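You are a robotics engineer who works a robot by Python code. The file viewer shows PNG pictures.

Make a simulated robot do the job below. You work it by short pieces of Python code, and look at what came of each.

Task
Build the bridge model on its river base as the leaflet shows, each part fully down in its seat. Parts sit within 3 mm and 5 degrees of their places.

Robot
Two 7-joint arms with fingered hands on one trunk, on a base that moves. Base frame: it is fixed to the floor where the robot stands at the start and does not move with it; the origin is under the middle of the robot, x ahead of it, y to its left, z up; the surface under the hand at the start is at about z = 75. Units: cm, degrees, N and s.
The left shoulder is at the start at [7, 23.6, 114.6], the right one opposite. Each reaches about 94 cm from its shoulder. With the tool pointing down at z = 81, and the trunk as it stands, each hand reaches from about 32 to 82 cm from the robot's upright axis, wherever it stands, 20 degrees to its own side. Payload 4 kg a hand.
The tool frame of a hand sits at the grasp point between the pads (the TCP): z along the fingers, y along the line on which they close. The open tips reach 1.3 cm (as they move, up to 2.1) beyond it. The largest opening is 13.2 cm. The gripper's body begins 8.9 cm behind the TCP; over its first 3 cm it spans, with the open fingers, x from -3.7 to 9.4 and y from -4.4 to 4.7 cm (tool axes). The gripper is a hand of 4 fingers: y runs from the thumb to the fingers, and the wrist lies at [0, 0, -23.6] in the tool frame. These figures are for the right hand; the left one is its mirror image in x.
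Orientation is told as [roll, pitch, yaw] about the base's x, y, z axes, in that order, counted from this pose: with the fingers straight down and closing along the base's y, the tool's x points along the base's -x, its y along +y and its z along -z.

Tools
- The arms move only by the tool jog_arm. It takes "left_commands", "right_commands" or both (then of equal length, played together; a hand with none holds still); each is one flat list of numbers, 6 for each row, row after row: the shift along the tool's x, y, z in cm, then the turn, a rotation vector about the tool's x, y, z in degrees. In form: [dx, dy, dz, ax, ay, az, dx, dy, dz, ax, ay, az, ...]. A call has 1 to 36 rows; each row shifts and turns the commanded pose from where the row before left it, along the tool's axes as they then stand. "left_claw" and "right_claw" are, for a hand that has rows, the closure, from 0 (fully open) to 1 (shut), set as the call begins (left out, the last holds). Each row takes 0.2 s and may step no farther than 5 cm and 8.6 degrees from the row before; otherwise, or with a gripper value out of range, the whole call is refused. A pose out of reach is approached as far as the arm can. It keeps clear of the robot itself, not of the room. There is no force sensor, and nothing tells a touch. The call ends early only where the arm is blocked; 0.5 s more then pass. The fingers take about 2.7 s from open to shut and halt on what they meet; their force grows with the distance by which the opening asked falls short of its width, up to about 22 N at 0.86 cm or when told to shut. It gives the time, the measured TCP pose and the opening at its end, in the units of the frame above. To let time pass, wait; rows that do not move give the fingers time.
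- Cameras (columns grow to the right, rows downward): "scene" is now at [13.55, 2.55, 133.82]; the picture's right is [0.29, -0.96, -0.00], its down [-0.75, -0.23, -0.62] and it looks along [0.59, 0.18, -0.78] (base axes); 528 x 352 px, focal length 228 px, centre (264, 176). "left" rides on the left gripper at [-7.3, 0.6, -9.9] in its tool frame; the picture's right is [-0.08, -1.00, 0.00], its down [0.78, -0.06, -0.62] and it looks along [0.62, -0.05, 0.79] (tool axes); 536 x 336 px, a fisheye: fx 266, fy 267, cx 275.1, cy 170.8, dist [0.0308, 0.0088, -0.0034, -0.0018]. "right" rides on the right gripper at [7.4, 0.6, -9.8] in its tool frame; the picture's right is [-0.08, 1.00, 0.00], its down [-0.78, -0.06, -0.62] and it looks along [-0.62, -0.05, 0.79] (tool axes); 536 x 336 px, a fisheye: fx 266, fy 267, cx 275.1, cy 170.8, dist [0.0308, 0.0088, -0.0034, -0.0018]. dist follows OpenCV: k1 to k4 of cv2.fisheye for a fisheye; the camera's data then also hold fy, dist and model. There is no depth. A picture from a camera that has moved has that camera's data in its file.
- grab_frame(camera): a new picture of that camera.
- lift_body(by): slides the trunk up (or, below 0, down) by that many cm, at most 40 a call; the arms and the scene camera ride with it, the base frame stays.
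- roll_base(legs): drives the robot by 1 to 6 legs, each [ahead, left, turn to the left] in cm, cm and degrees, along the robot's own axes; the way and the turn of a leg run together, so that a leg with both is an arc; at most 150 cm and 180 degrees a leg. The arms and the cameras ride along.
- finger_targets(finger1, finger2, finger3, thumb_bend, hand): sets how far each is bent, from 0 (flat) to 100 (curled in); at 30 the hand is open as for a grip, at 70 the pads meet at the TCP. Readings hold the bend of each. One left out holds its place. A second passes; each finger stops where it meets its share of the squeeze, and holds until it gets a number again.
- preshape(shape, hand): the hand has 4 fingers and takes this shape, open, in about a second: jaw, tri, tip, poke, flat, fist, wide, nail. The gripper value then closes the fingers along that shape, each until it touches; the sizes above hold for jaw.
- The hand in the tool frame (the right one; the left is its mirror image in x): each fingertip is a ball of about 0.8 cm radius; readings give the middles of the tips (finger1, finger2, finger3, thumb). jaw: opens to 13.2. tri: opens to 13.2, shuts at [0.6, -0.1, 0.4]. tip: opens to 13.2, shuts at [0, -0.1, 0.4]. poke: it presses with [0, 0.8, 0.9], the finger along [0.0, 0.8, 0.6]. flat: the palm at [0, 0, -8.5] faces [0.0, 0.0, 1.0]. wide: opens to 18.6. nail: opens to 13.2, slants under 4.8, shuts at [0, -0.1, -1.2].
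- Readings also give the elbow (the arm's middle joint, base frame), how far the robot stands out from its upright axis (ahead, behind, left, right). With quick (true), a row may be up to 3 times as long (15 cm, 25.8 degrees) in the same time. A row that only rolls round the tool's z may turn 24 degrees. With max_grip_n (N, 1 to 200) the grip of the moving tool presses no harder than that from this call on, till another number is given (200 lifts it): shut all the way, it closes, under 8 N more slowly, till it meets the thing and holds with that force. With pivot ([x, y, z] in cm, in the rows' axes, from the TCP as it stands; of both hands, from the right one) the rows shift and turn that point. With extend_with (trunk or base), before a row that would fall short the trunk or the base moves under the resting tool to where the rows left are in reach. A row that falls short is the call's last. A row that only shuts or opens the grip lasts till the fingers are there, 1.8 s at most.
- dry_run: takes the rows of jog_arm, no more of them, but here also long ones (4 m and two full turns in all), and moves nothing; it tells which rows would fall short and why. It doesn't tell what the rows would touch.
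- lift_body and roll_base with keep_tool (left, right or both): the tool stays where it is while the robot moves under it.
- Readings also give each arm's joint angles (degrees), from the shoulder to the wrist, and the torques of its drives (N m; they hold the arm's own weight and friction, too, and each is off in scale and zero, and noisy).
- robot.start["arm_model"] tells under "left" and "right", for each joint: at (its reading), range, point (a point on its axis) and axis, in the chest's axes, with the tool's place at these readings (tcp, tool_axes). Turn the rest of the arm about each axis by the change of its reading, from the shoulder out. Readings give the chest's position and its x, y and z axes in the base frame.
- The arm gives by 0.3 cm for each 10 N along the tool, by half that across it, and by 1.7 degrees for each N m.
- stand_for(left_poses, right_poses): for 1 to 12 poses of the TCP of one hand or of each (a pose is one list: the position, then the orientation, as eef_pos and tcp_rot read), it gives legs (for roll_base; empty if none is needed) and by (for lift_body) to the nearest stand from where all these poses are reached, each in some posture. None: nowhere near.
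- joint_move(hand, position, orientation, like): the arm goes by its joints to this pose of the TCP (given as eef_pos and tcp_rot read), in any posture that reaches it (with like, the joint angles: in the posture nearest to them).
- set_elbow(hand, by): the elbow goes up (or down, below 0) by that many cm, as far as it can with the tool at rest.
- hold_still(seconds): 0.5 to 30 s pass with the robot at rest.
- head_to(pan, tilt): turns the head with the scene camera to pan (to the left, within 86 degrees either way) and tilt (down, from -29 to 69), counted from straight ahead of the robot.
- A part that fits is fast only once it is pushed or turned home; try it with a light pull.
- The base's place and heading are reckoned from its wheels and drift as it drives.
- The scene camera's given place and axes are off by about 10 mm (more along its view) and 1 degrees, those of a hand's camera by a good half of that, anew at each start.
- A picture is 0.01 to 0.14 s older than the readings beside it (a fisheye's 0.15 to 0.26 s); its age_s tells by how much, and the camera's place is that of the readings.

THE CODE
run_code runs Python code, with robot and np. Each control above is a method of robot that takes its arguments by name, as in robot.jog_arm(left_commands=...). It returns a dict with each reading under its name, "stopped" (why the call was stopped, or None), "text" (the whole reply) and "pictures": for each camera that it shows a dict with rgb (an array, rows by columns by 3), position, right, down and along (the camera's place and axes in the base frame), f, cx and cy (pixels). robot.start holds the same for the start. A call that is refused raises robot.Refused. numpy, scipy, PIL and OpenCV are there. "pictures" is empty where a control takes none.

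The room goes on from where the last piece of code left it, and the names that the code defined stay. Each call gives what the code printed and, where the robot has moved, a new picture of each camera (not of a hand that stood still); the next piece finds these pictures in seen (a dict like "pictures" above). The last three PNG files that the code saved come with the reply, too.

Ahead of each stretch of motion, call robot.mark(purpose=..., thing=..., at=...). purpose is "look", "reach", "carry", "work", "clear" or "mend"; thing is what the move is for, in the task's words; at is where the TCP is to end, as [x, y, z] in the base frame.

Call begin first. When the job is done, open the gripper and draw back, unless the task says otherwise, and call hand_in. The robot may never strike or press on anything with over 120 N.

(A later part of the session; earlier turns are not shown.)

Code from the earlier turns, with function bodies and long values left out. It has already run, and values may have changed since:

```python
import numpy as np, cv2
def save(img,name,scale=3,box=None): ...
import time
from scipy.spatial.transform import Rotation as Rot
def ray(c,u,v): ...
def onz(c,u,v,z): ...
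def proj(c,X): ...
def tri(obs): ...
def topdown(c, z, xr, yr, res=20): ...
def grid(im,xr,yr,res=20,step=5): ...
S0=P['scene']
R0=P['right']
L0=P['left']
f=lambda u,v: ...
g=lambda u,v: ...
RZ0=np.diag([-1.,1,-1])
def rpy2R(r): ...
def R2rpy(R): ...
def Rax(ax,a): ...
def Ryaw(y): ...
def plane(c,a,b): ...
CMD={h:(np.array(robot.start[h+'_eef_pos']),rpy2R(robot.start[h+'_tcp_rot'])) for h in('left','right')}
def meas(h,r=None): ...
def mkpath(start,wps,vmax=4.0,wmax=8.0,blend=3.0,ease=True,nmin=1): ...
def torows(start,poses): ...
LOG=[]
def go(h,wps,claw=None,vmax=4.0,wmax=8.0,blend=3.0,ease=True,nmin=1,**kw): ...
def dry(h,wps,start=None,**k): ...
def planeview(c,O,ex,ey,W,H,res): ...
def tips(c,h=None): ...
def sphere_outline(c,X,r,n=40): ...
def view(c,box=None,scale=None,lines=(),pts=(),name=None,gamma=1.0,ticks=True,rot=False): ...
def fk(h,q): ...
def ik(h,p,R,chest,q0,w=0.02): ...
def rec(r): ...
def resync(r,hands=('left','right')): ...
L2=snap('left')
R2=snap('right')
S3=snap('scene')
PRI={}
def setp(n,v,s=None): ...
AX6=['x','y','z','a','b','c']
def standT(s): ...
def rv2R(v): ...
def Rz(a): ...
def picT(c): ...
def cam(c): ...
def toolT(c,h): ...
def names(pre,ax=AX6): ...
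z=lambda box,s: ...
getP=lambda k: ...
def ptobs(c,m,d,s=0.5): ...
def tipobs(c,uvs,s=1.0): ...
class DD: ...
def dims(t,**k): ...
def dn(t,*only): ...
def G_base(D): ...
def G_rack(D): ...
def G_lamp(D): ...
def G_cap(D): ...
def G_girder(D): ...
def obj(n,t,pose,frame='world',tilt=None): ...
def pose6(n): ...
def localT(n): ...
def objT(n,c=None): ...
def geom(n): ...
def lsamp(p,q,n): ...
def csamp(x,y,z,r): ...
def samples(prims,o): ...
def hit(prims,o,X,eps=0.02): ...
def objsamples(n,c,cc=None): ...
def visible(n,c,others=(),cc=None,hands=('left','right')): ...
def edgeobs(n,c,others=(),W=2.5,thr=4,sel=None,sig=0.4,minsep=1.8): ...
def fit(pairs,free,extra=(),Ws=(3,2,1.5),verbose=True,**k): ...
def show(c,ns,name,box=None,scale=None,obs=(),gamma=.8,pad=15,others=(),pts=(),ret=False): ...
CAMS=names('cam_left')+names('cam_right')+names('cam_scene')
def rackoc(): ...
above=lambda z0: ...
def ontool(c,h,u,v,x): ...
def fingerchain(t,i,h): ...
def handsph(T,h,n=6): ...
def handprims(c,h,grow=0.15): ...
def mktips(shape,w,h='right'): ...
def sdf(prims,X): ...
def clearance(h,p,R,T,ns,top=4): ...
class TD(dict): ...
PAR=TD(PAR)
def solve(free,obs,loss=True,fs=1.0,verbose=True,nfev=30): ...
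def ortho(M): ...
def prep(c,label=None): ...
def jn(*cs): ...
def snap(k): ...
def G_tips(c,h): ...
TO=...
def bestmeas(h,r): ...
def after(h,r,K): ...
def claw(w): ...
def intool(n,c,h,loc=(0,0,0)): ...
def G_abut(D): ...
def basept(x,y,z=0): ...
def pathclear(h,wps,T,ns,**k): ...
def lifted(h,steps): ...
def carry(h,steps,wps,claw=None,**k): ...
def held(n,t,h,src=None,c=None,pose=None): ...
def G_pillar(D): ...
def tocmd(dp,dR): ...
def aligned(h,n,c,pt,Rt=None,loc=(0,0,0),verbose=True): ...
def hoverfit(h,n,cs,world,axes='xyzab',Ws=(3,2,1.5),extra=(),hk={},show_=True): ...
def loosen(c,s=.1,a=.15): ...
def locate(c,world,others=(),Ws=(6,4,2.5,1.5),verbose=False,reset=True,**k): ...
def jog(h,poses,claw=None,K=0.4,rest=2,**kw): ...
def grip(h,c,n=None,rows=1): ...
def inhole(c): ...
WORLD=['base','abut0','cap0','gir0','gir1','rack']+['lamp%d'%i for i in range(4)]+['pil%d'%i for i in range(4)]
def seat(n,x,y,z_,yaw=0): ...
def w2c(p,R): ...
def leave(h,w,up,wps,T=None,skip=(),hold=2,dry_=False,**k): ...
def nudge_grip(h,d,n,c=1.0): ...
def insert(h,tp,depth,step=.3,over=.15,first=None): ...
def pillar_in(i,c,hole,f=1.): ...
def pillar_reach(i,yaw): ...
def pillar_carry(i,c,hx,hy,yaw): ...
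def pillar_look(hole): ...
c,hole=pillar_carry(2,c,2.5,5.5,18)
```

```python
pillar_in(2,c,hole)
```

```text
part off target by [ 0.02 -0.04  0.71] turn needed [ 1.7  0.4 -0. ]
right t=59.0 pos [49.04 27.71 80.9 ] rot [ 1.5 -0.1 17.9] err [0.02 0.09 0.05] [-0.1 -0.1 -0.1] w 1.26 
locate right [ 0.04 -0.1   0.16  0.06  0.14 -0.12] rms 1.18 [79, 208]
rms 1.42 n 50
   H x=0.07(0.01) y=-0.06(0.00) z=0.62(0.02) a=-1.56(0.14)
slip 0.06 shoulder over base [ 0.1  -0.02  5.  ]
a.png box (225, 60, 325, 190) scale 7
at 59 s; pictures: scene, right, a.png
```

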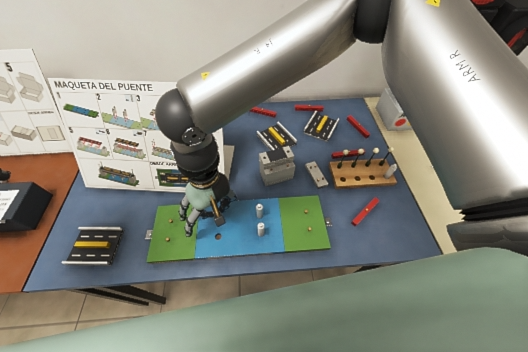

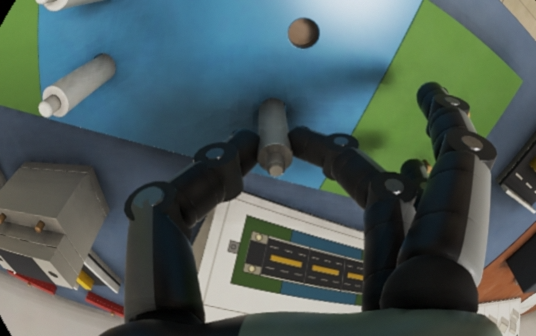

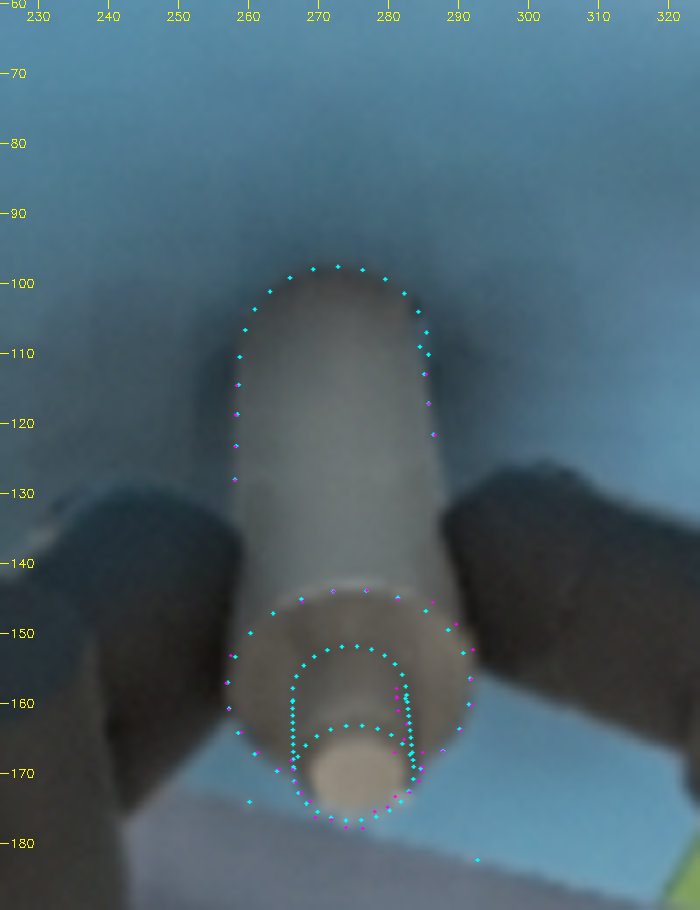

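```python
seat('pil2',2.5,5.5,5.0); WORLD.append('pil2')
c=pillar_reach(3,16)
```

```text
22 rows; clearance [('pil3', (0.41, 21)), ('pil2', (1.72, 3)), ('lamp3', (2.7, 19)), ('rack', (3.06, 21)), ('lamp1', (3.93, 21))]
right t=65.4 pos [ 53.19 -22.67  80.87] rot [ 0.1 -0.2 16.1] err [-0.04  0.02 -0.2 ] [ 0.2 -0.2  0.1] w 2.64 
locate right [-0.06 -0.2   0.01  0.03 -0.02  0.06] rms 1.10 [94, 47, 34, 19, 69, 72]
pillar in tool (array([ 0.13,  0.03, -0.26]), array([ -1.5,  -0.3, -16.1]))
a.png box (190, 70, 360, 200) scale 7
at 65 s; pictures: scene, right, a.png
```

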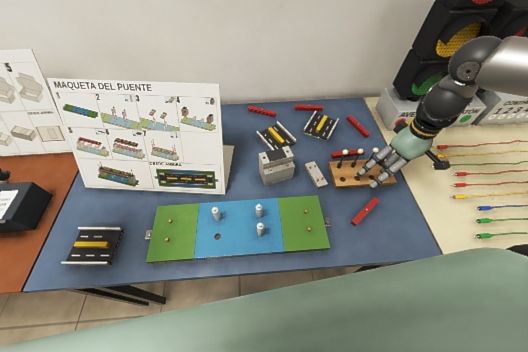

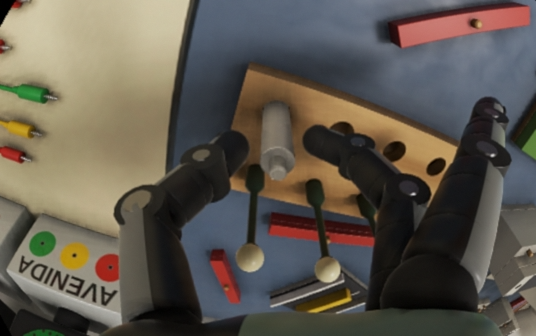

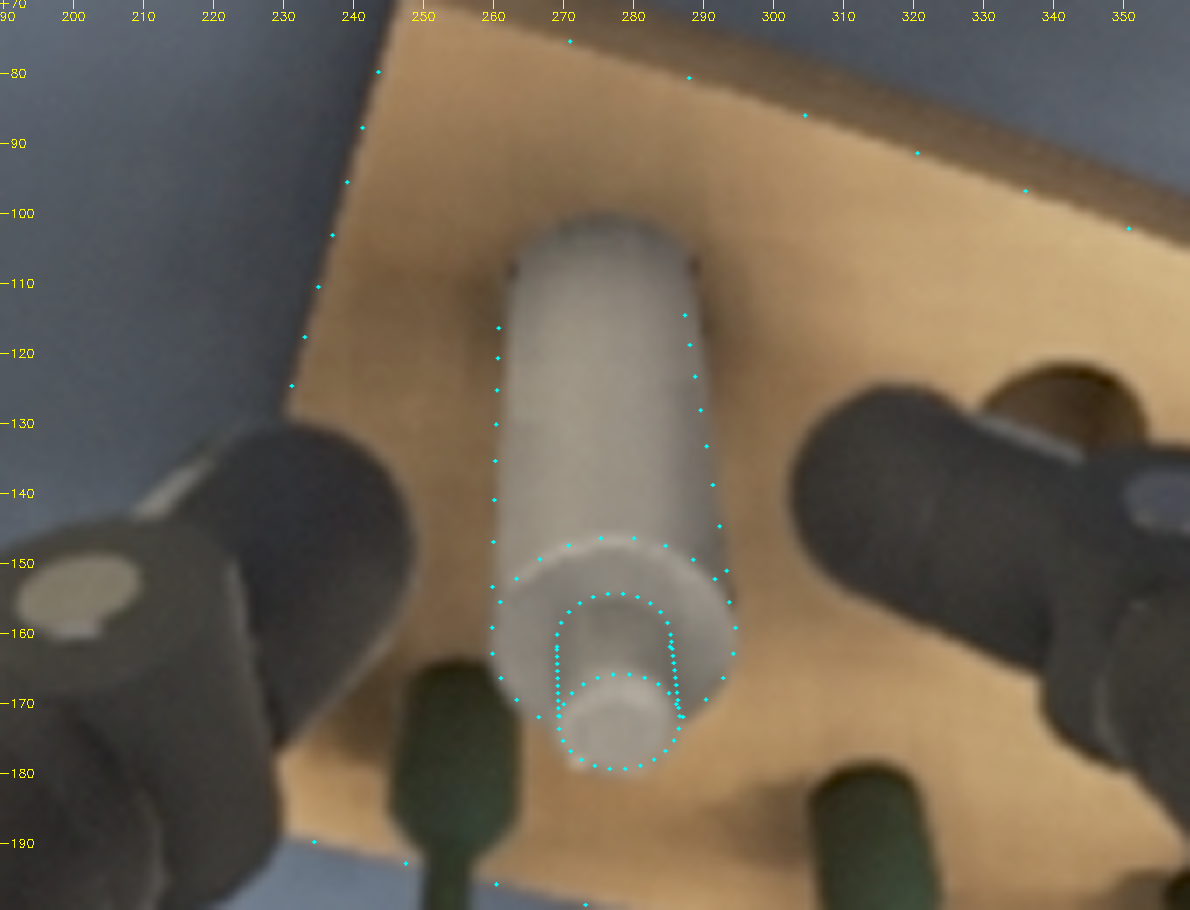

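```python
c,hole=pillar_carry(3,c,-2.5,5.5,14)
```

```text
right t=66.1 pos [ 53.33 -22.52  80.97] rot [ 0.1 -0.2 16.2] err [ 0.05  0.01 -0.02] [ 0.1 -0.1  0.2] w 1.49 
   tips [[2.23, 10.35, -1.21], [0.04, 1.56, 0.54], [-2.34, 10.26, -1.25], [0.04, -1.76, 0.44]]
23 rows; clearance [('lamp3', (2.49, 3)), ('pil2', (3.09, 22)), ('lamp2', (4.32, 3)), ('lamp1', (4.51, 3)), ('base', (4.77, 22))]
right t=72.1 pos [44.17 28.43 82.89] rot [ 0.   0.1 13.8] err [0.13 0.13 0.1 ] [-0.   0.1 -0.2] w 1.1 
locate right [-0.05 -0.12  0.08  0.2  -0.17  0.03] rms 1.23 [115, 191, 73, 84]
locate left [-0.04 -0.06  0.01 -0.04 -0.01  0.04] rms 1.03 [95]
rms 0.91 n 82
   H x=-0.16(0.02) y=0.01(0.00) z=0.90(0.03) a=-2.48(0.08) b=-0.83(0.15)
part off target by [ 0.04 -0.07  1.05] turn needed [2.  1.4 0. ]
a.png box (225, 60, 325, 190) scale 7
b.png box (250, 200, 320, 280) scale 10
at 72 s; pictures: scene, right, a.png, b.png
```

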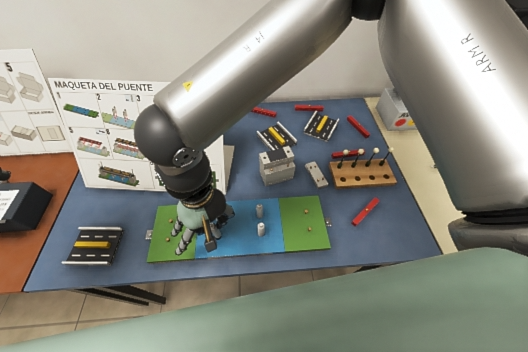

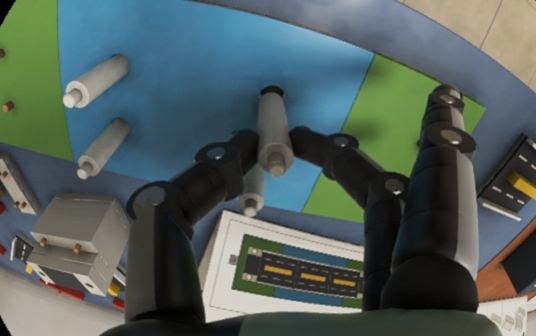

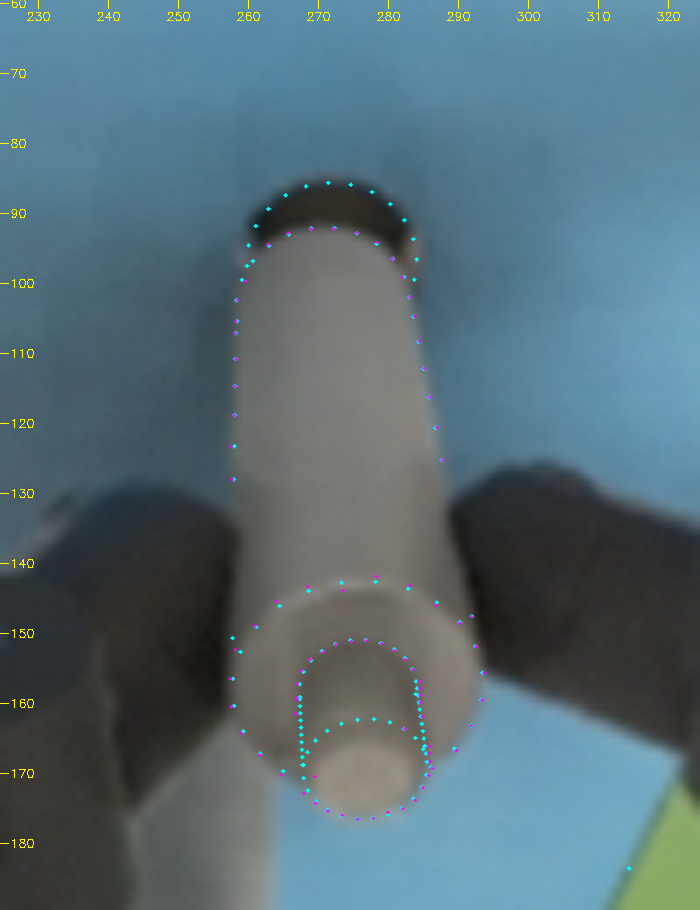

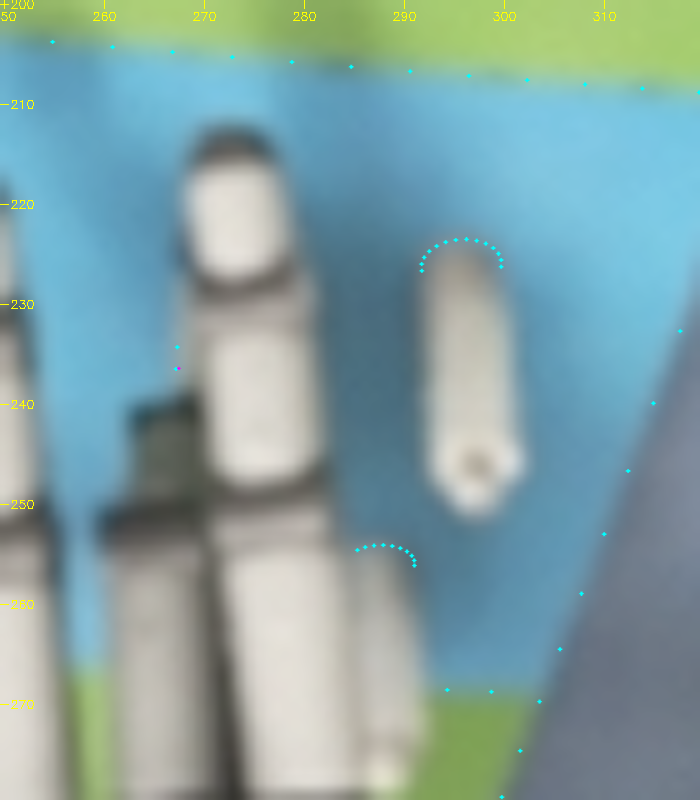

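```python
PRI['H.z']=(.8,.01); ob=fit([('H',c,WORLD)],names('H','xyzab'),Ws=(2,1.5))
pillar_in(3,c,hole)
```

```text
rms 0.97 n 80
   H x=-0.10(0.01) y=0.00(0.00) z=0.81(0.01) a=-2.50(0.08) b=-0.50(0.12)
part off target by [ 0.07 -0.07  0.96] turn needed [ 2.1  1.1 -0. ]
right t=74.2 pos [44.16 28.19 80.69] rot [ 2.4  0.6 13.8] err [ 0.04 -0.03  0.17] [ 0.1  0.  -0.1] w 1.15 
locate right [ 0.11 -0.1   0.11  0.05  0.28  0.01] rms 1.01 [76, 175]
rms 1.12 n 67
   H x=-0.11(0.01) y=0.02(0.00) z=0.89(0.01) a=-2.37(0.13)
slip 0.08 shoulder over base [ 0.07 -0.03  5.01]
a.png box (225, 60, 325, 190) scale 7
at 74 s; pictures: scene, right, a.png
```

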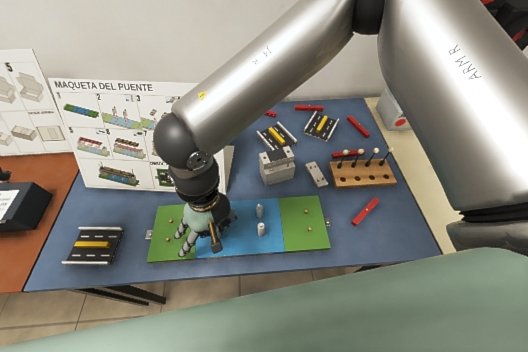

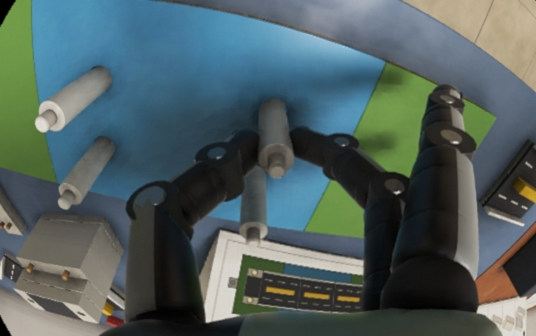

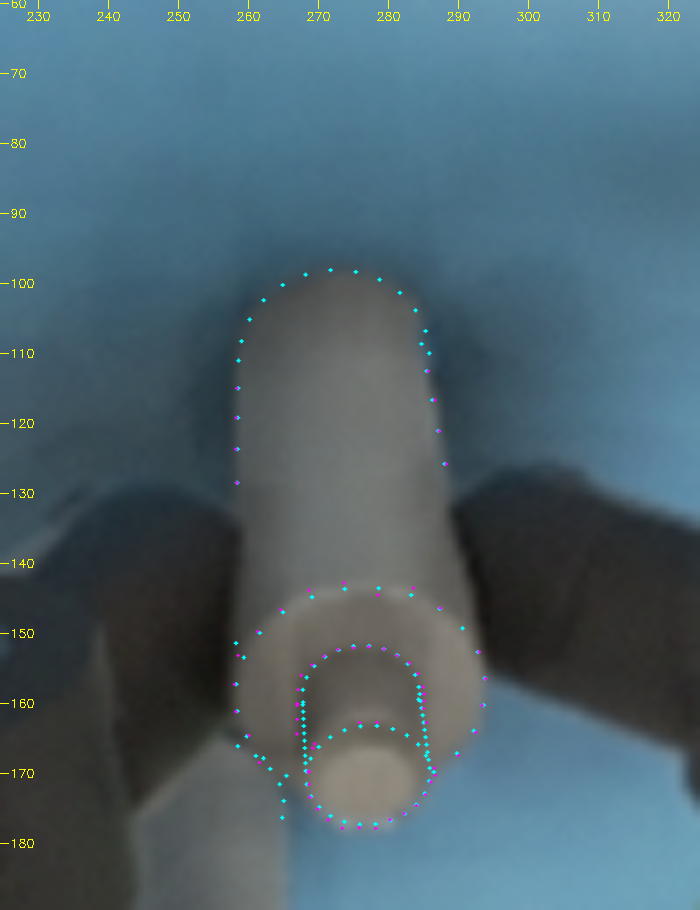

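```python
seat('pil3',-2.5,5.5,5.0); WORLD.append('pil3')
for i,(x,y) in enumerate([(54.68,-9.64),(54.22,-14.03),(53.72,-18.39),(53.26,-22.8)]): obj('old%d'%i,'pillar',[x,y,81.65,0,0,0])
held('H','pillar','right',pose=[0,-.05,.8,-2,0,0])
RC=[c for c in LOG if c['name']=='right' and 'jit' in c and c['t']>28.5]; RC=[R0,R2]+RC; print([c['t'] for c in RC])
OCC=WORLD+['old%d'%i for i in range(4)]
pairs=[]
for c in RC:
    oc=OCC+(['H'] if c['state']['right_width']<1.7 else [])
    for k in AX6: PRI[c['jit']+'.'+k]=(0,.07 if k in 'xyz' else .1)
    pairs+=[(n,c,oc,dict(sel=above(75.3),sig=.8)) for n in('base','rack','abut0','cap0','gir0','gir1','lamp0','lamp1','lamp2','lamp3')]
for c in(S0,S3,L0,L2): pairs+=[(n,c,OCC,dict(sel=above(75.3),sig=.8)) for n in('base','rack','abut0','cap0','gir0','gir1','lamp0','lamp1','lamp2','lamp3')]
fr=CAMS+jn(*RC,S0,S3,L0,L2)+names('st0','xyc')+dn('base','hr','ph','pr','W','L')+dn('abut')+dn('cap','L','W','ph','pr')+dn('girder')+dn('rack','W','L')+dn('lamp','R','r')
for n in('base','rack','abut0','cap0','gir0','gir1'): fr+=names(n,'xyzc')
for i in range(4): fr+=names('lamp%d'%i,'xyz')
PAR['D_cap.H']=1.2;PAR['D_lamp.r2']=.6
t=time.time(); GOB=fit(pairs,fr,TO[:3],Ws=(2,1.5)); print(time.time()-t)
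for c in RC: print(c['t'],np.round(pose6(c['jit']),2))
```

```text
[0, 13.9, 28.7, 30.2, 31.3, 36.9, 42.1, 43.2, 44.9, 50.7, 57.1, 59.0, 65.4, 72.1, 74.2]
rms 0.44 n 7488
   cam_left x=-0.66(0.05) y=0.02(0.04) z=-0.72(0.05) a=-0.21(0.09) b=0.67(0.10) c=-0.64(0.09)
   cam_right x=-0.08(0.02) y=0.77(0.02) z=-0.26(0.04) a=-0.04(0.05) b=0.40(0.04) c=0.10(0.05)
   cam_scene x=0.53(0.13) y=0.65(0.19) z=-0.66(0.08) a=0.39(0.18) b=0.08(0.13) c=0.49(0.11)
   st0 x=0.11(0.06) y=-0.07(0.08) c=-0.01(0.07)
   D_base W=14.97(0.01) L=45.00(0.03) hr=0.84(0.00) ph=0.85(0.01) pr=0.36(0.00)
   D_abut W=8.96(0.01) L=5.64(0.02) H=9.01(0.50) d=2.72(0.01) e=1.72(0.01) py=1.98(0.01) ph=0.71(0.01) hx=3.50(0.02) hy=-0.90(0.02) hr=0.40(0.01) rx=2.57(0.02)
   D_cap L=9.00(0.02) W=3.20(0.02) ph=0.72(0.02) pr=0.28(0.00)
   D_girder L=10.77(0.02) W=1.37(0.01) H=1.50(0.40) ph=0.53(0.02) pr=0.27(0.01)
   D_rack W=9.04(0.02) L=18.03(0.02)
   D_lamp R=0.71(0.00) r=0.21(0.00)
   base x=45.92(0.03) y=22.48(0.03) z=76.63(0.04) c=-6.19(0.05)
   rack x=56.31(0.05) y=-16.39(0.03) z=76.70(0.05) c=-6.23(0.09)
   abut0 x=61.03(0.04) y=9.29(0.03) z=83.94(0.04) c=98.19(0.09)
   cap0 x=58.53(0.04) y=-2.71(0.03) z=76.20(0.04) c=8.70(0.12)
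   gir0 x=44.10(0.04) y=-12.23(0.03) z=76.43(0.04) c=31.18(0.10)
   gir1 x=64.57(0.05) y=-15.54(0.04) z=76.35(0.05) c=-1.89(0.20)
   lamp0 x=59.30(0.04) y=-10.07(0.03) z=83.87(0.05)
   lamp1 x=58.83(0.04) y=-14.45(0.03) z=83.82(0.04)
   lamp2 x=58.36(0.05) y=-18.84(0.03) z=83.78(0.04)
   lamp3 x=57.87(0.05) y=-23.20(0.04) z=83.80(0.05)
26.760945796966553
0 [ 0.02 -0.03 -0.01 -0.05 -0.08 -0.  ]
13.9 [ 0.09  0.05 -0.04 -0.09 -0.06 -0.  ]
28.7 [-0.02  0.01  0.02  0.04 -0.09  0.06]
30.2 [-0.02  0.03  0.08  0.02  0.04  0.06]
31.3 [ 0.05  0.02  0.07 -0.02  0.09  0.03]
36.9 [-0.04 -0.07 -0.21 -0.09  0.06  0.03]
42.1 [-0.11  0.07  0.02  0.02  0.01 -0.08]
43.2 [ 0.01 -0.01  0.05 -0.03  0.02  0.03]
44.9 [-0.07 -0.02  0.   -0.02 -0.05 -0.02]
50.7 [ 0.02 -0.11 -0.1   0.04  0.02 -0.06]
57.1 [-0.03  0.11  0.02  0.01 -0.02 -0.05]
59.0 [ 0.01 -0.03  0.06  0.03  0.02 -0.08]
65.4 [ 0.01 -0.12 -0.03  0.06 -0.   -0.01]
72.1 [ 0.02  0.02  0.05  0.01  0.04 -0.02]
74.2 [ 0.06 -0.05 -0.02  0.01  0.12  0.05]
at 74 s; pictures: none, as the robot has not moved
```

```python
for i,(x,y) in enumerate([(2.5,-5.5),(-2.5,-5.5),(2.5,5.5),(-2.5,5.5)]): seat('pil%d'%i,x,y,5.0)
for k,v in dict(W=15,L=45).items(): PAR['D_base.'+k]=v
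def scan(h,p,R,T,skip,dzs=(0,.5,1,2,3,4,5,6,8)):
    m={}
    for dz in dzs:
        for n,d in clearance(h,np.array(p)+[0,0,dz],R,T,[n for n in WORLD if n not in skip]): m[n]=min(d,m.get(n,9))
    return sorted(m.items(),key=lambda x:x[1])[:4]
q,Q=objT('cap0')
for w in(4.0,4.4):
  for dx in(0,-1,-1.5):
    p=q+Q@[dx,.12,.2]; print(w,dx,scan('right',p,Q@RZ0,mktips('jaw',w),['cap0']))
```

```text
4.0 0 [('lamp0', 0.3), ('rack', 0.45), ('abut0', 0.83), ('base', 3.59)]
4.0 -1 [('rack', 0.23), ('lamp0', 0.36), ('abut0', 0.84), ('base', 2.65)]
4.0 -1.5 [('rack', 0.12), ('lamp0', 0.55), ('abut0', 0.94), ('base', 2.18)]
4.4 0 [('lamp0', 0.27), ('rack', 0.34), ('abut0', 0.8), ('base', 3.56)]
4.4 -1 [('rack', 0.12), ('lamp0', 0.34), ('abut0', 0.81), ('base', 2.62)]
4.4 -1.5 [('rack', 0.02), ('lamp0', 0.53), ('abut0', 0.91), ('base', 2.16)]
at 74 s; pictures: none, as the robot has not moved
```

```python
q,Q=objT('cap0'); Rg=Q@RZ0; pg=q+Q@[0,.3,.2]
robot.mark(purpose='clear',thing='pillar 4',at=list(np.round(CMD['right'][0],1)))
r=robot.preshape(shape='jaw',hand='right'); rec(r); print(r['right_fingertips'])
p0=CMD['right'][0]
wps=[(np.r_[p0[:2]+[1,-3],87],Ryaw(13)),(pg+Q@[-5,1,10],Rg),(pg+Q@[-2.4,0,4],Rg),(pg+Q@[-.3,0,1.0],Rg),(pg,Rg)]
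robot.mark(purpose='reach',thing='pier cap 1',at=list(np.round(pg,1)))
ps=leave('right',4.2,[1.5,2.5],wps,mktips('jaw',4.2),hold=0,vmax=3,blend=1.,dry_=True)
r=leave('right',4.2,[1.5,2.5],wps,mktips('jaw',4.2),hold=0,vmax=3,blend=1.)
c=snap('right'); print(r['right_fingertips'])
ob=locate(c,['cap0','rack','lamp0','gir1','abut0'],WORLD,sel=above(75.3))
print(intool('cap0',c,'right'))
show(c,['cap0','rack','abut0'],'a.png',box=(100,0,450,300),gamma=.7,others=WORLD)
```

```text
[[2.2, 7.47, 0.46], [-0.01, 6.93, 0.7], [-2.31, 7.46, 0.49], [0.04, -7.01, 0.67]]
19 rows; clearance [('cap0', (0.25, 18)), ('rack', (0.54, 18)), ('abut0', (0.63, 18)), ('lamp0', (0.74, 16)), ('pil3', (2.04, 2))]
19 rows; clearance [('cap0', (0.25, 18)), ('rack', (0.54, 18)), ('abut0', (0.63, 18)), ('lamp0', (0.74, 16)), ('pil3', (2.04, 2))]
right t=79.6 pos [58.56 -2.52 76.48] rot [0.1 0.  8.8] err [ 0.08 -0.1   0.08] [0.1 0.  0.1] w 4.19 
[[2.33, 2.92, 0.49], [0.02, 2.94, 0.45], [-2.35, 2.92, 0.48], [0.0, -3.16, 0.43]]
locate right [-0.02  0.05 -0.07 -0.06  0.01 -0.02] rms 1.19 [234, 28, 64, 46, 29]
(array([-0.02, -0.22, -0.2 ]), array([-0.1, -0. , -0.1]))
a.png box (100, 0, 450, 300) scale 3
at 80 s; pictures: scene, right, a.png
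```

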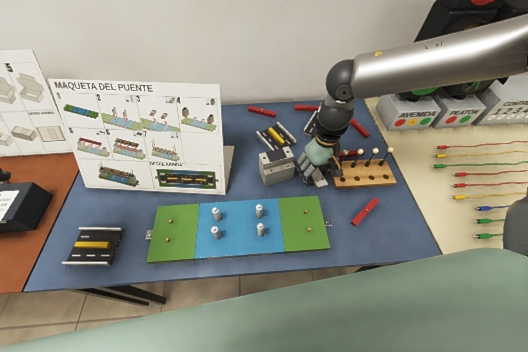

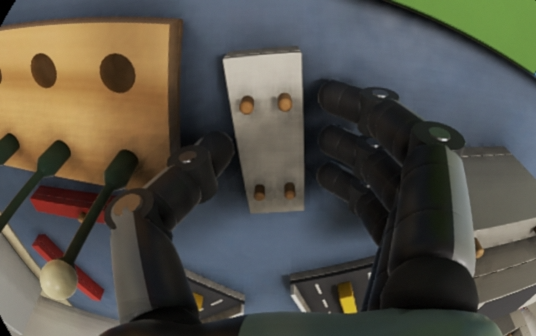

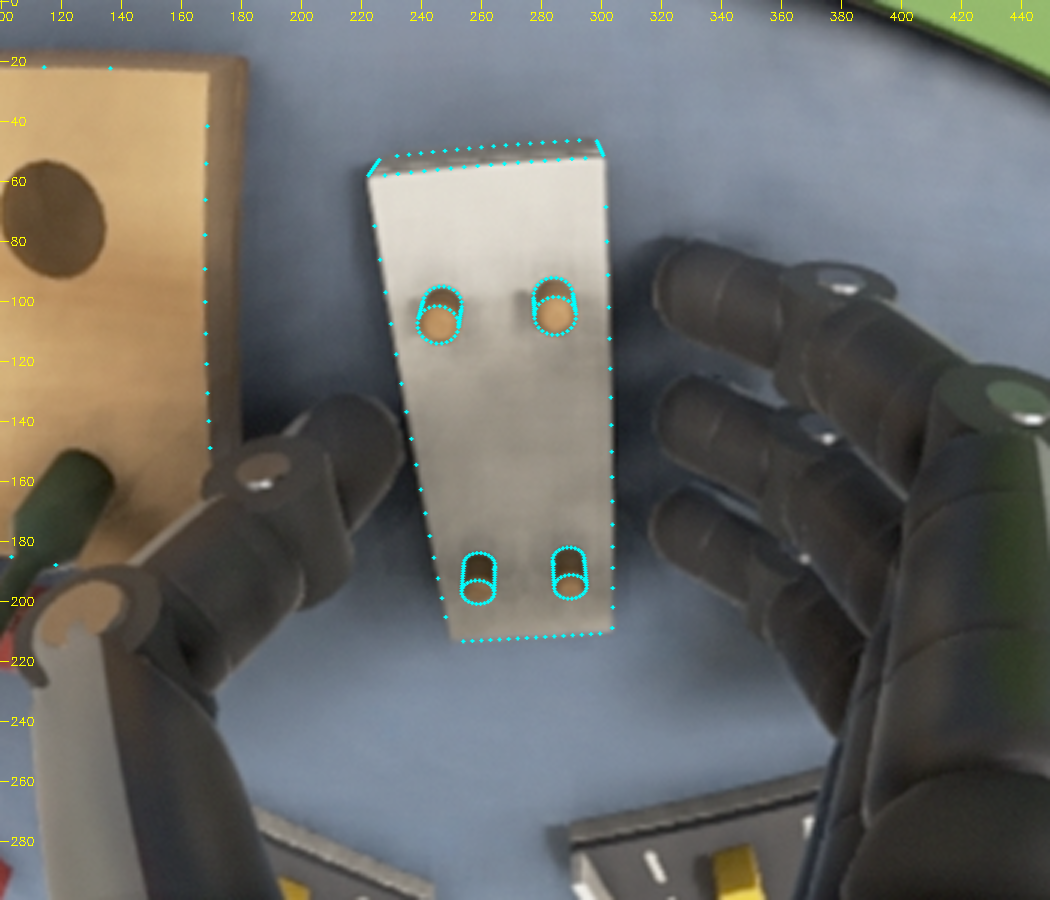

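```python
r=grip('right',1.0,12)
c=snap('right')
ob=locate(c,['rack','lamp0','gir1','abut0','base'],WORLD,sel=above(75.3))
held('H','cap','right','cap0',c)
ob=fit([('H',c,['rack'])],names('H'),Ws=(5,3,1.5))
show(c,['H'],'a.png',box=(170,20,400,240),gamma=.7,obs=ob)
```

```text
right t=80.3 pos [58.47 -2.58 76.38] rot [-0.2  0.   8.7] err [-0.04 -0.12 -0.05] [-0.2 -0.  -0. ] w 3.27 
   tips [[2.27, 2.3, 0.42], [0.01, 2.38, 0.52], [-2.37, 2.31, 0.47], [0.09, -2.73, 0.41]]
locate right [0.02 0.   0.   0.16 0.1  0.  ] rms 1.24 [28, 57, 49, 30, 3]
rms 0.77 n 240
   H x=-0.05(0.01) y=-0.15(0.00) z=-0.19(0.01) a=0.21(0.20) b=0.46(0.09) c=-0.18(0.04)
a.png box (170, 20, 400, 240) scale 4
at 80 s; pictures: scene, right, a.png
```

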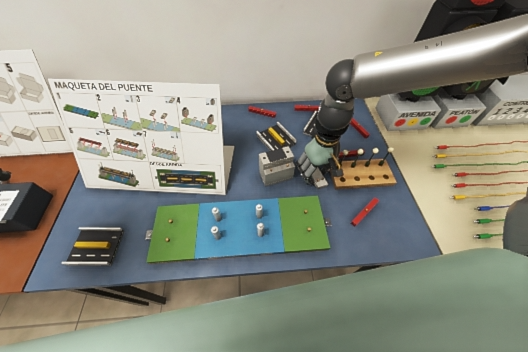

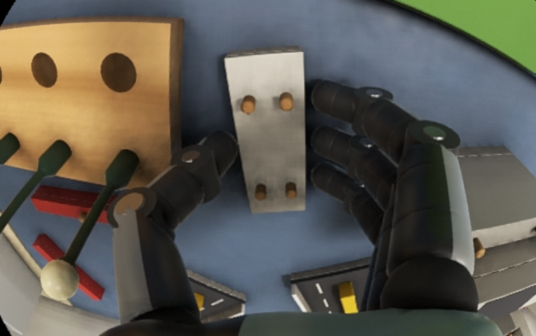

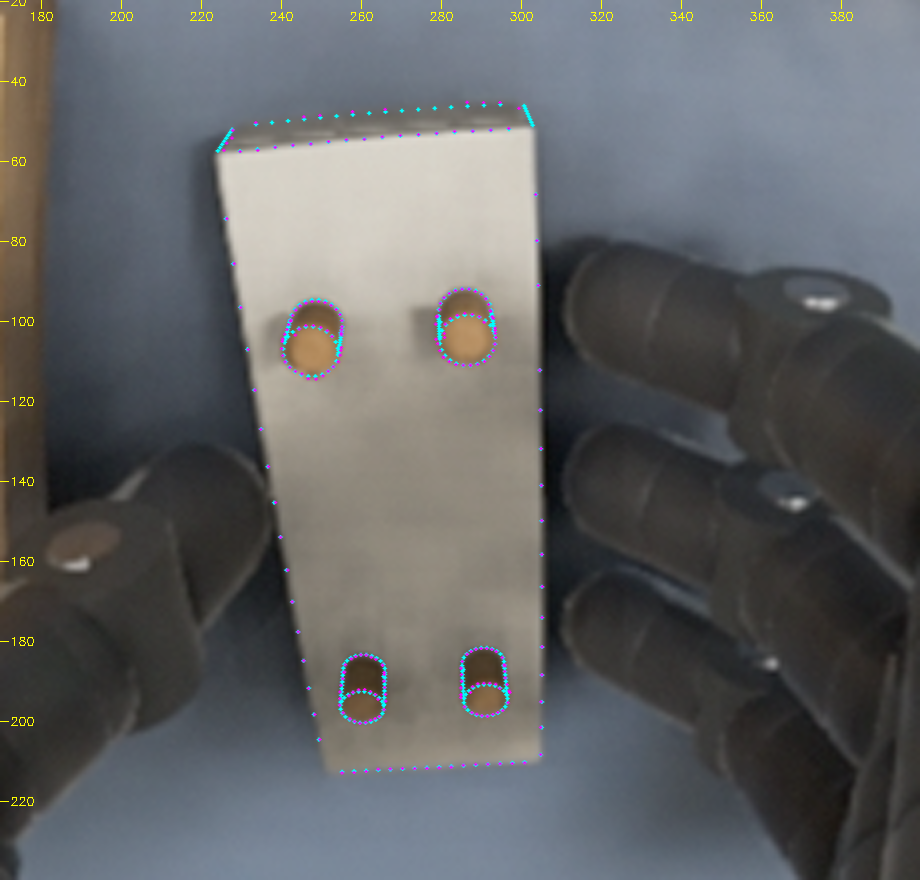

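```python
cs=[c for c in RC if c['t']>55 and c['t']!=65.4]
for n in('pil0','pil1'):
    for a in 'ab': PRI[n+'.'+a]=(0,1.)
    ob=fit([(n,c_,WORLD,dict(sel=above(77))) for c_ in cs]+[(n,S,WORLD,dict(sel=above(77),sig=.8)) for S in [snap('scene')]],names(n,'xyzab'),Ws=(3,2,1.5))
    p,R=objT('base'); q,Q=objT(n); print(n,np.round(R.T@(q+Q@[0,0,.8]-p),2))
show(cs[-1],['pil0','pil1'],'a.png',obs=ob)
def G_of(n):
    p,R=localT(n); return p,R
def toolfor(n,pt,Rt,loc=(0,0,0)):
    p,R=localT(n); Rl=Rt@R.T; return np.array(pt)-Rl@(p+R@np.array(loc,float)),Rl@RZ0
RB=lambda yaw=0:Rz(PAR['base.c']+yaw)
seatp=basept(0,-5.5,6.2); tp=toolfor('H',seatp+[0,0,1.45],RB()); p0,R0_=CMD['right']
robot.mark(purpose='carry',thing='pier cap 1',at=list(np.round(tp[0]-[0,0,1.45],1)))
Q=R0_@RZ0
r=leave('right',None,[.6,1.],[(p0+Q@[-2.5,0,4.5],R0_),(p0+Q@[-7,1,10.5],R0_),(tp[0]+[1,-5,2.8],tp[1]),(tp[0]+[0,0,1.2],tp[1]),tp],mktips('jaw',3.1),skip=['cap0'],hold=2,vmax=3,blend=1.5)
WORLD.remove('cap0'); print(r['right_fingertips'])
c=snap('right'); l=snap('left'); s=snap('scene')
```

```text
rms 0.82 n 328
   pil0 x=47.87(0.01) y=16.83(0.01) z=81.69(0.01) a=-2.15(0.22) b=-1.43(0.18)
pil0 [ 2.52 -5.39  5.86]
rms 0.87 n 185
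   pil1 x=42.87(0.01) y=17.34(0.01) z=81.72(0.02) a=-2.75(0.33) b=-1.28(0.20)
pil1 [-2.5  -5.41  5.89]
a.png box (19, 48, 133, 223) scale 5
17 rows; clearance [('lamp0', (0.57, 4)), ('abut0', (0.93, 3)), ('pil1', (1.62, 16)), ('pil0', (1.65, 16)), ('rack', (1.77, 3))]
right t=84.3 pos [45.39 17.27 84.29] rot [-0.3 -0.2 -6. ] err [ 0.01  0.11 -0.18] [-0.1  0.3  0. ] w 2.84 
[[2.29, 2.09, 0.42], [0.0, 2.16, 0.46], [-2.31, 2.0, 0.5], [-0.03, -2.44, 0.28]]
at 84 s; pictures: scene, right, a.png
```

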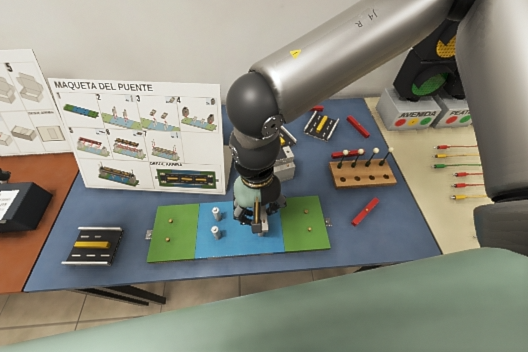

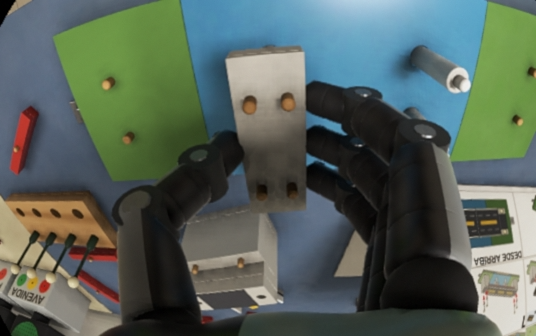

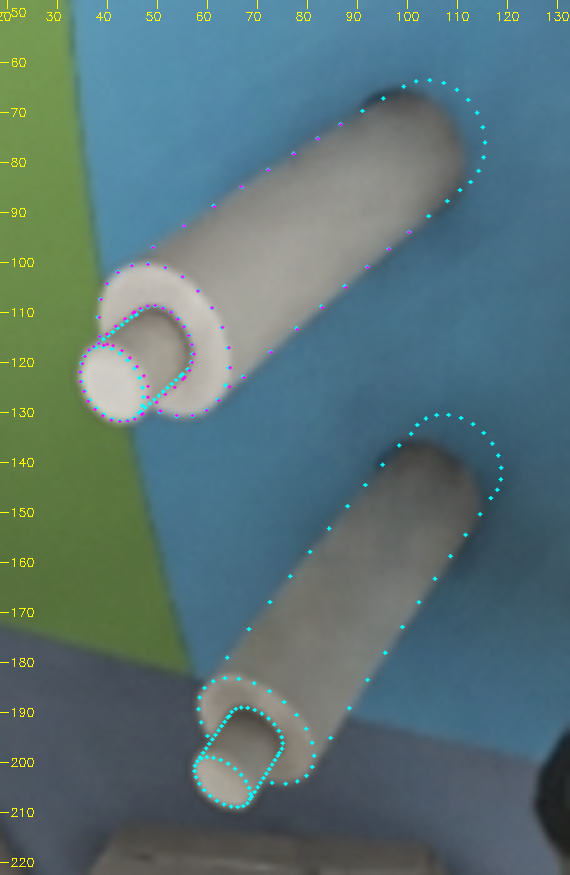

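```python
def look(h,land,Ws=(5,3,1.5),axes=AX6,others=(),Hn='H',hsel=None,box=None):
    c=snap(h); ob=locate(c,land,[Hn]+WORLD,sel=above(75.3))
    o2=fit([(Hn,c,WORLD,dict(sel=hsel))],names(Hn,axes),Ws=Ws)
    show(c,[Hn]+land,'a.png',box=box or (0,0,536,336),scale=None if box else 3,gamma=.7,obs=ob+o2,others=WORLD); return c
c=look('right',['base','abut0','gir0','rack'])
tp=aligned('right','H',c,basept(0,-5.45,6.2),RB())
locate(l,['base'],['H']+WORLD,Ws=(2,1.5)); show(l,['H','pil0','pil1','pil2','pil3'],'b.png',others=WORLD)
locate(s,['base','rack','gir0'],['H']+WORLD,Ws=(2,1.5)); show(s,['H','pil0','pil1','pil2','pil3'],'c.png',others=WORLD)
```

```text
locate right [ 0.09 -0.05  0.09 -0.02  0.02 -0.07] rms 0.98 [161, 193, 73, 51]
rms 0.84 n 233
   H x=-0.04(0.01) y=-0.10(0.00) z=-0.16(0.01) a=-0.75(0.21) b=0.59(0.09) c=-0.15(0.04)
a.png box (0, 0, 536, 336) scale 3
part off target by [-0.   -0.01  1.37] turn needed [ 1.  -0.5  0. ]
locate left [-0.07 -0.05 -0.06  0.1  -0.01  0.01] rms 0.82 [130]
b.png box (240, 209, 316, 301) scale 10
locate scene [ 0.01 -0.02  0.02  0.05  0.01  0.04] rms 0.70 [130, 63, 58]
c.png box (195, 192, 280, 253) scale 10
at 84 s; pictures: a.png, b.png, c.png
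```

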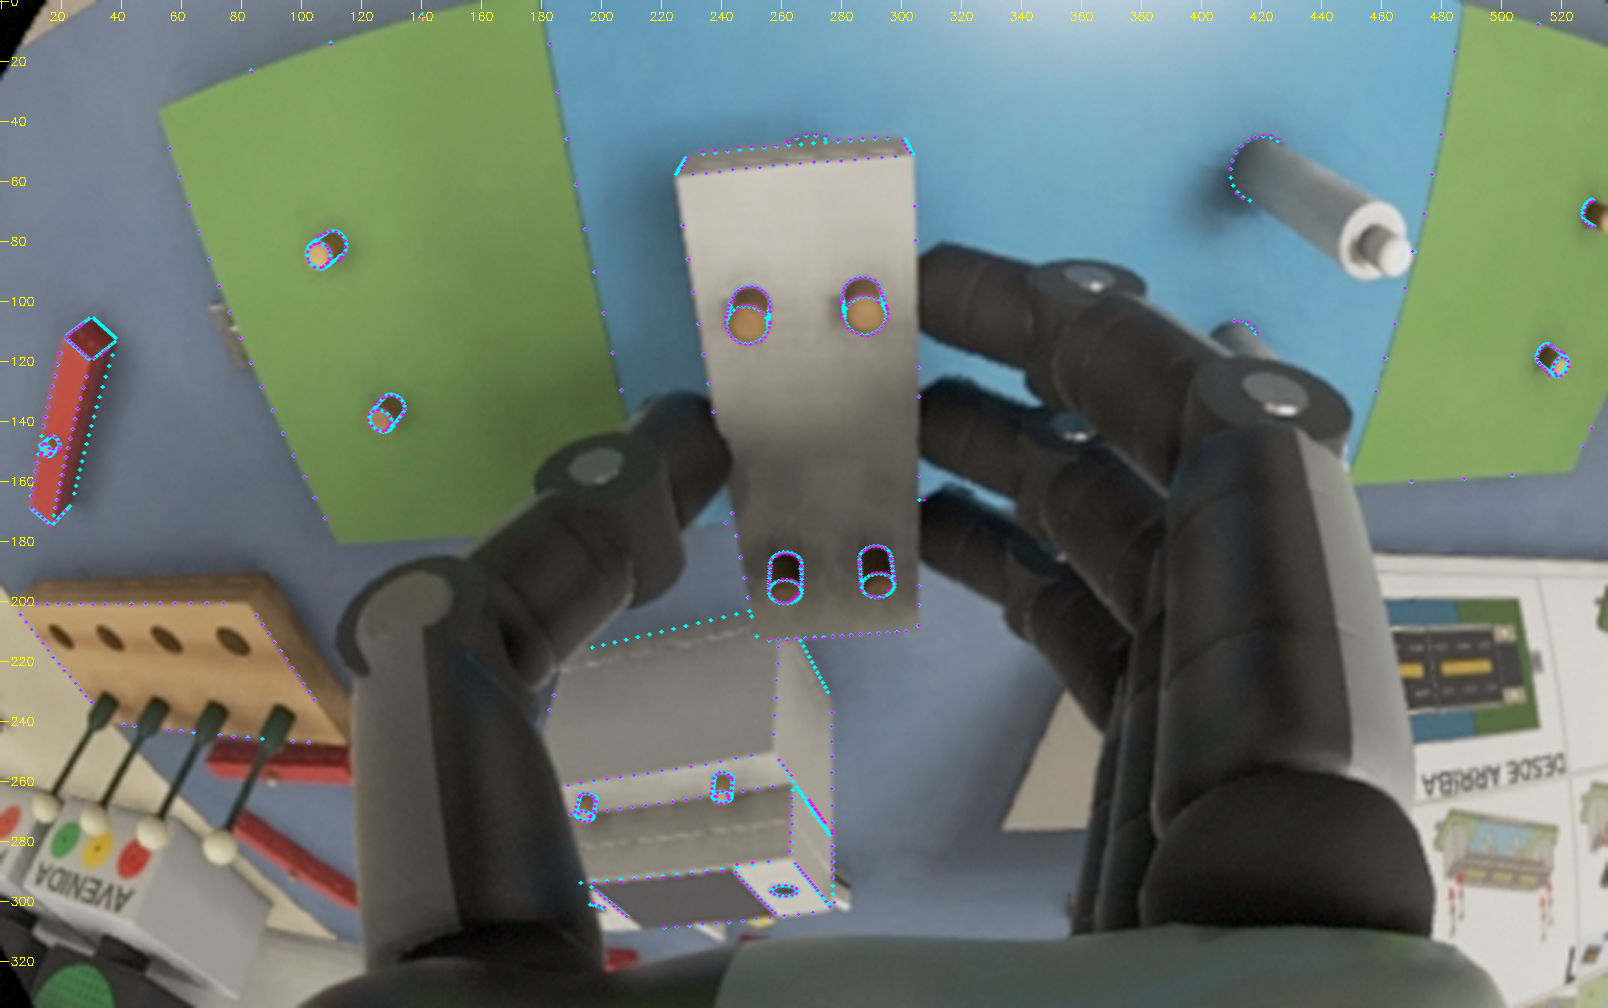

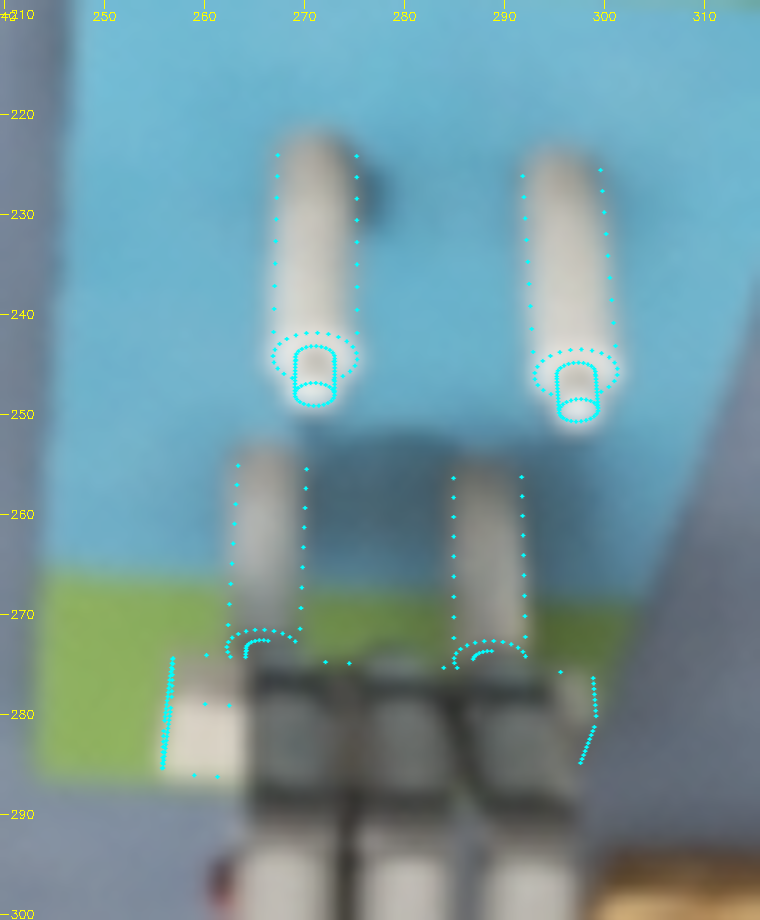

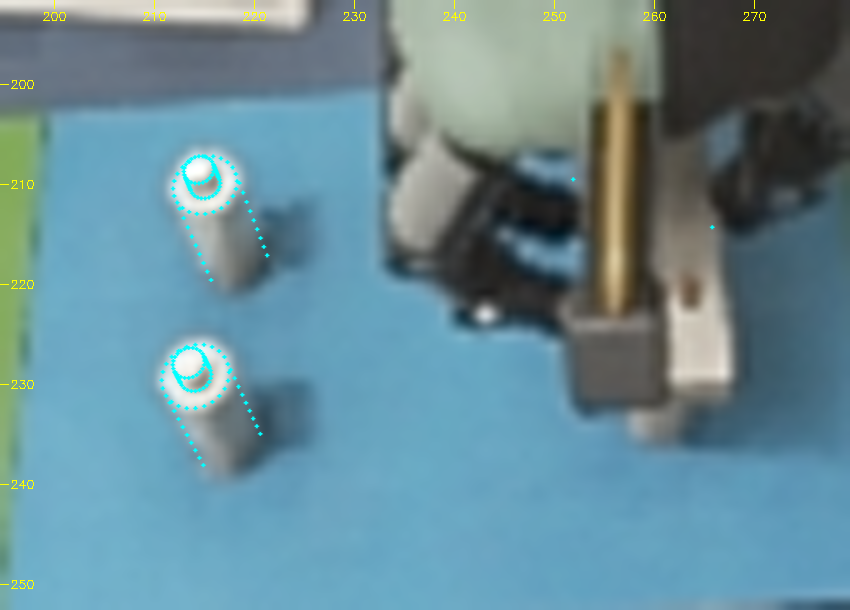

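```python
def down(h,tp,over=.2,step=.3,hold_xy=1):
    p,R=CMD[h]; z0=p[2]; z1=tp[0][2]-over; n=int(np.ceil((z0-.15-z1)/step))
    ps=[(np.r_[tp[0][:2],z0-.15],tp[1])]*hold_xy+[(np.r_[tp[0][:2],z0-.15+(z1-z0+.15)*(k+1)/n],tp[1]) for k in range(n)]
    return jog(h,ps,K=0)
def report(n,c,pt,Rt):
    q,Q=objT(n,c); print('OFF (base axes)',np.round(RB().T@(q-pt),2),'angles',np.round(Rot.from_matrix(RB().T@Q@Rt.T@RB()).as_rotvec(degrees=True),1))
robot.mark(purpose='work',thing='pier cap 1',at=list(np.round(tp[0],1)))
r=down('right',tp); print(r['right_fingertips'])
c=look('right',['base','abut0','gir0','rack'])
report('H',c,basept(0,-5.5,6.2),RB())
```

```text
right t=86.0 pos [45.35 17.31 83.14] rot [ 0.6 -0.8 -6. ] err [-0.04  0.1   0.31] [-0.2 -0.  -0. ] w 2.87 
[[2.23, 2.03, 0.48], [-0.05, 1.97, 0.56], [-2.31, 2.0, 0.5], [-0.03, -2.44, 0.28]]
locate right [-0.01 -0.   -0.03  0.05 -0.04 -0.01] rms 1.06 [149, 167, 57, 49]
rms 0.84 n 233
   H x=-0.04(0.01) y=-0.10(0.00) z=-0.06(0.01) a=-1.03(0.21) b=1.37(0.09) c=0.00(0.04)
a.png box (0, 0, 536, 336) scale 3
OFF (base axes) [-0.02  0.13  0.25] angles [-0.3  0.5  0.2]
at 86 s; pictures: scene, right, a.png
```

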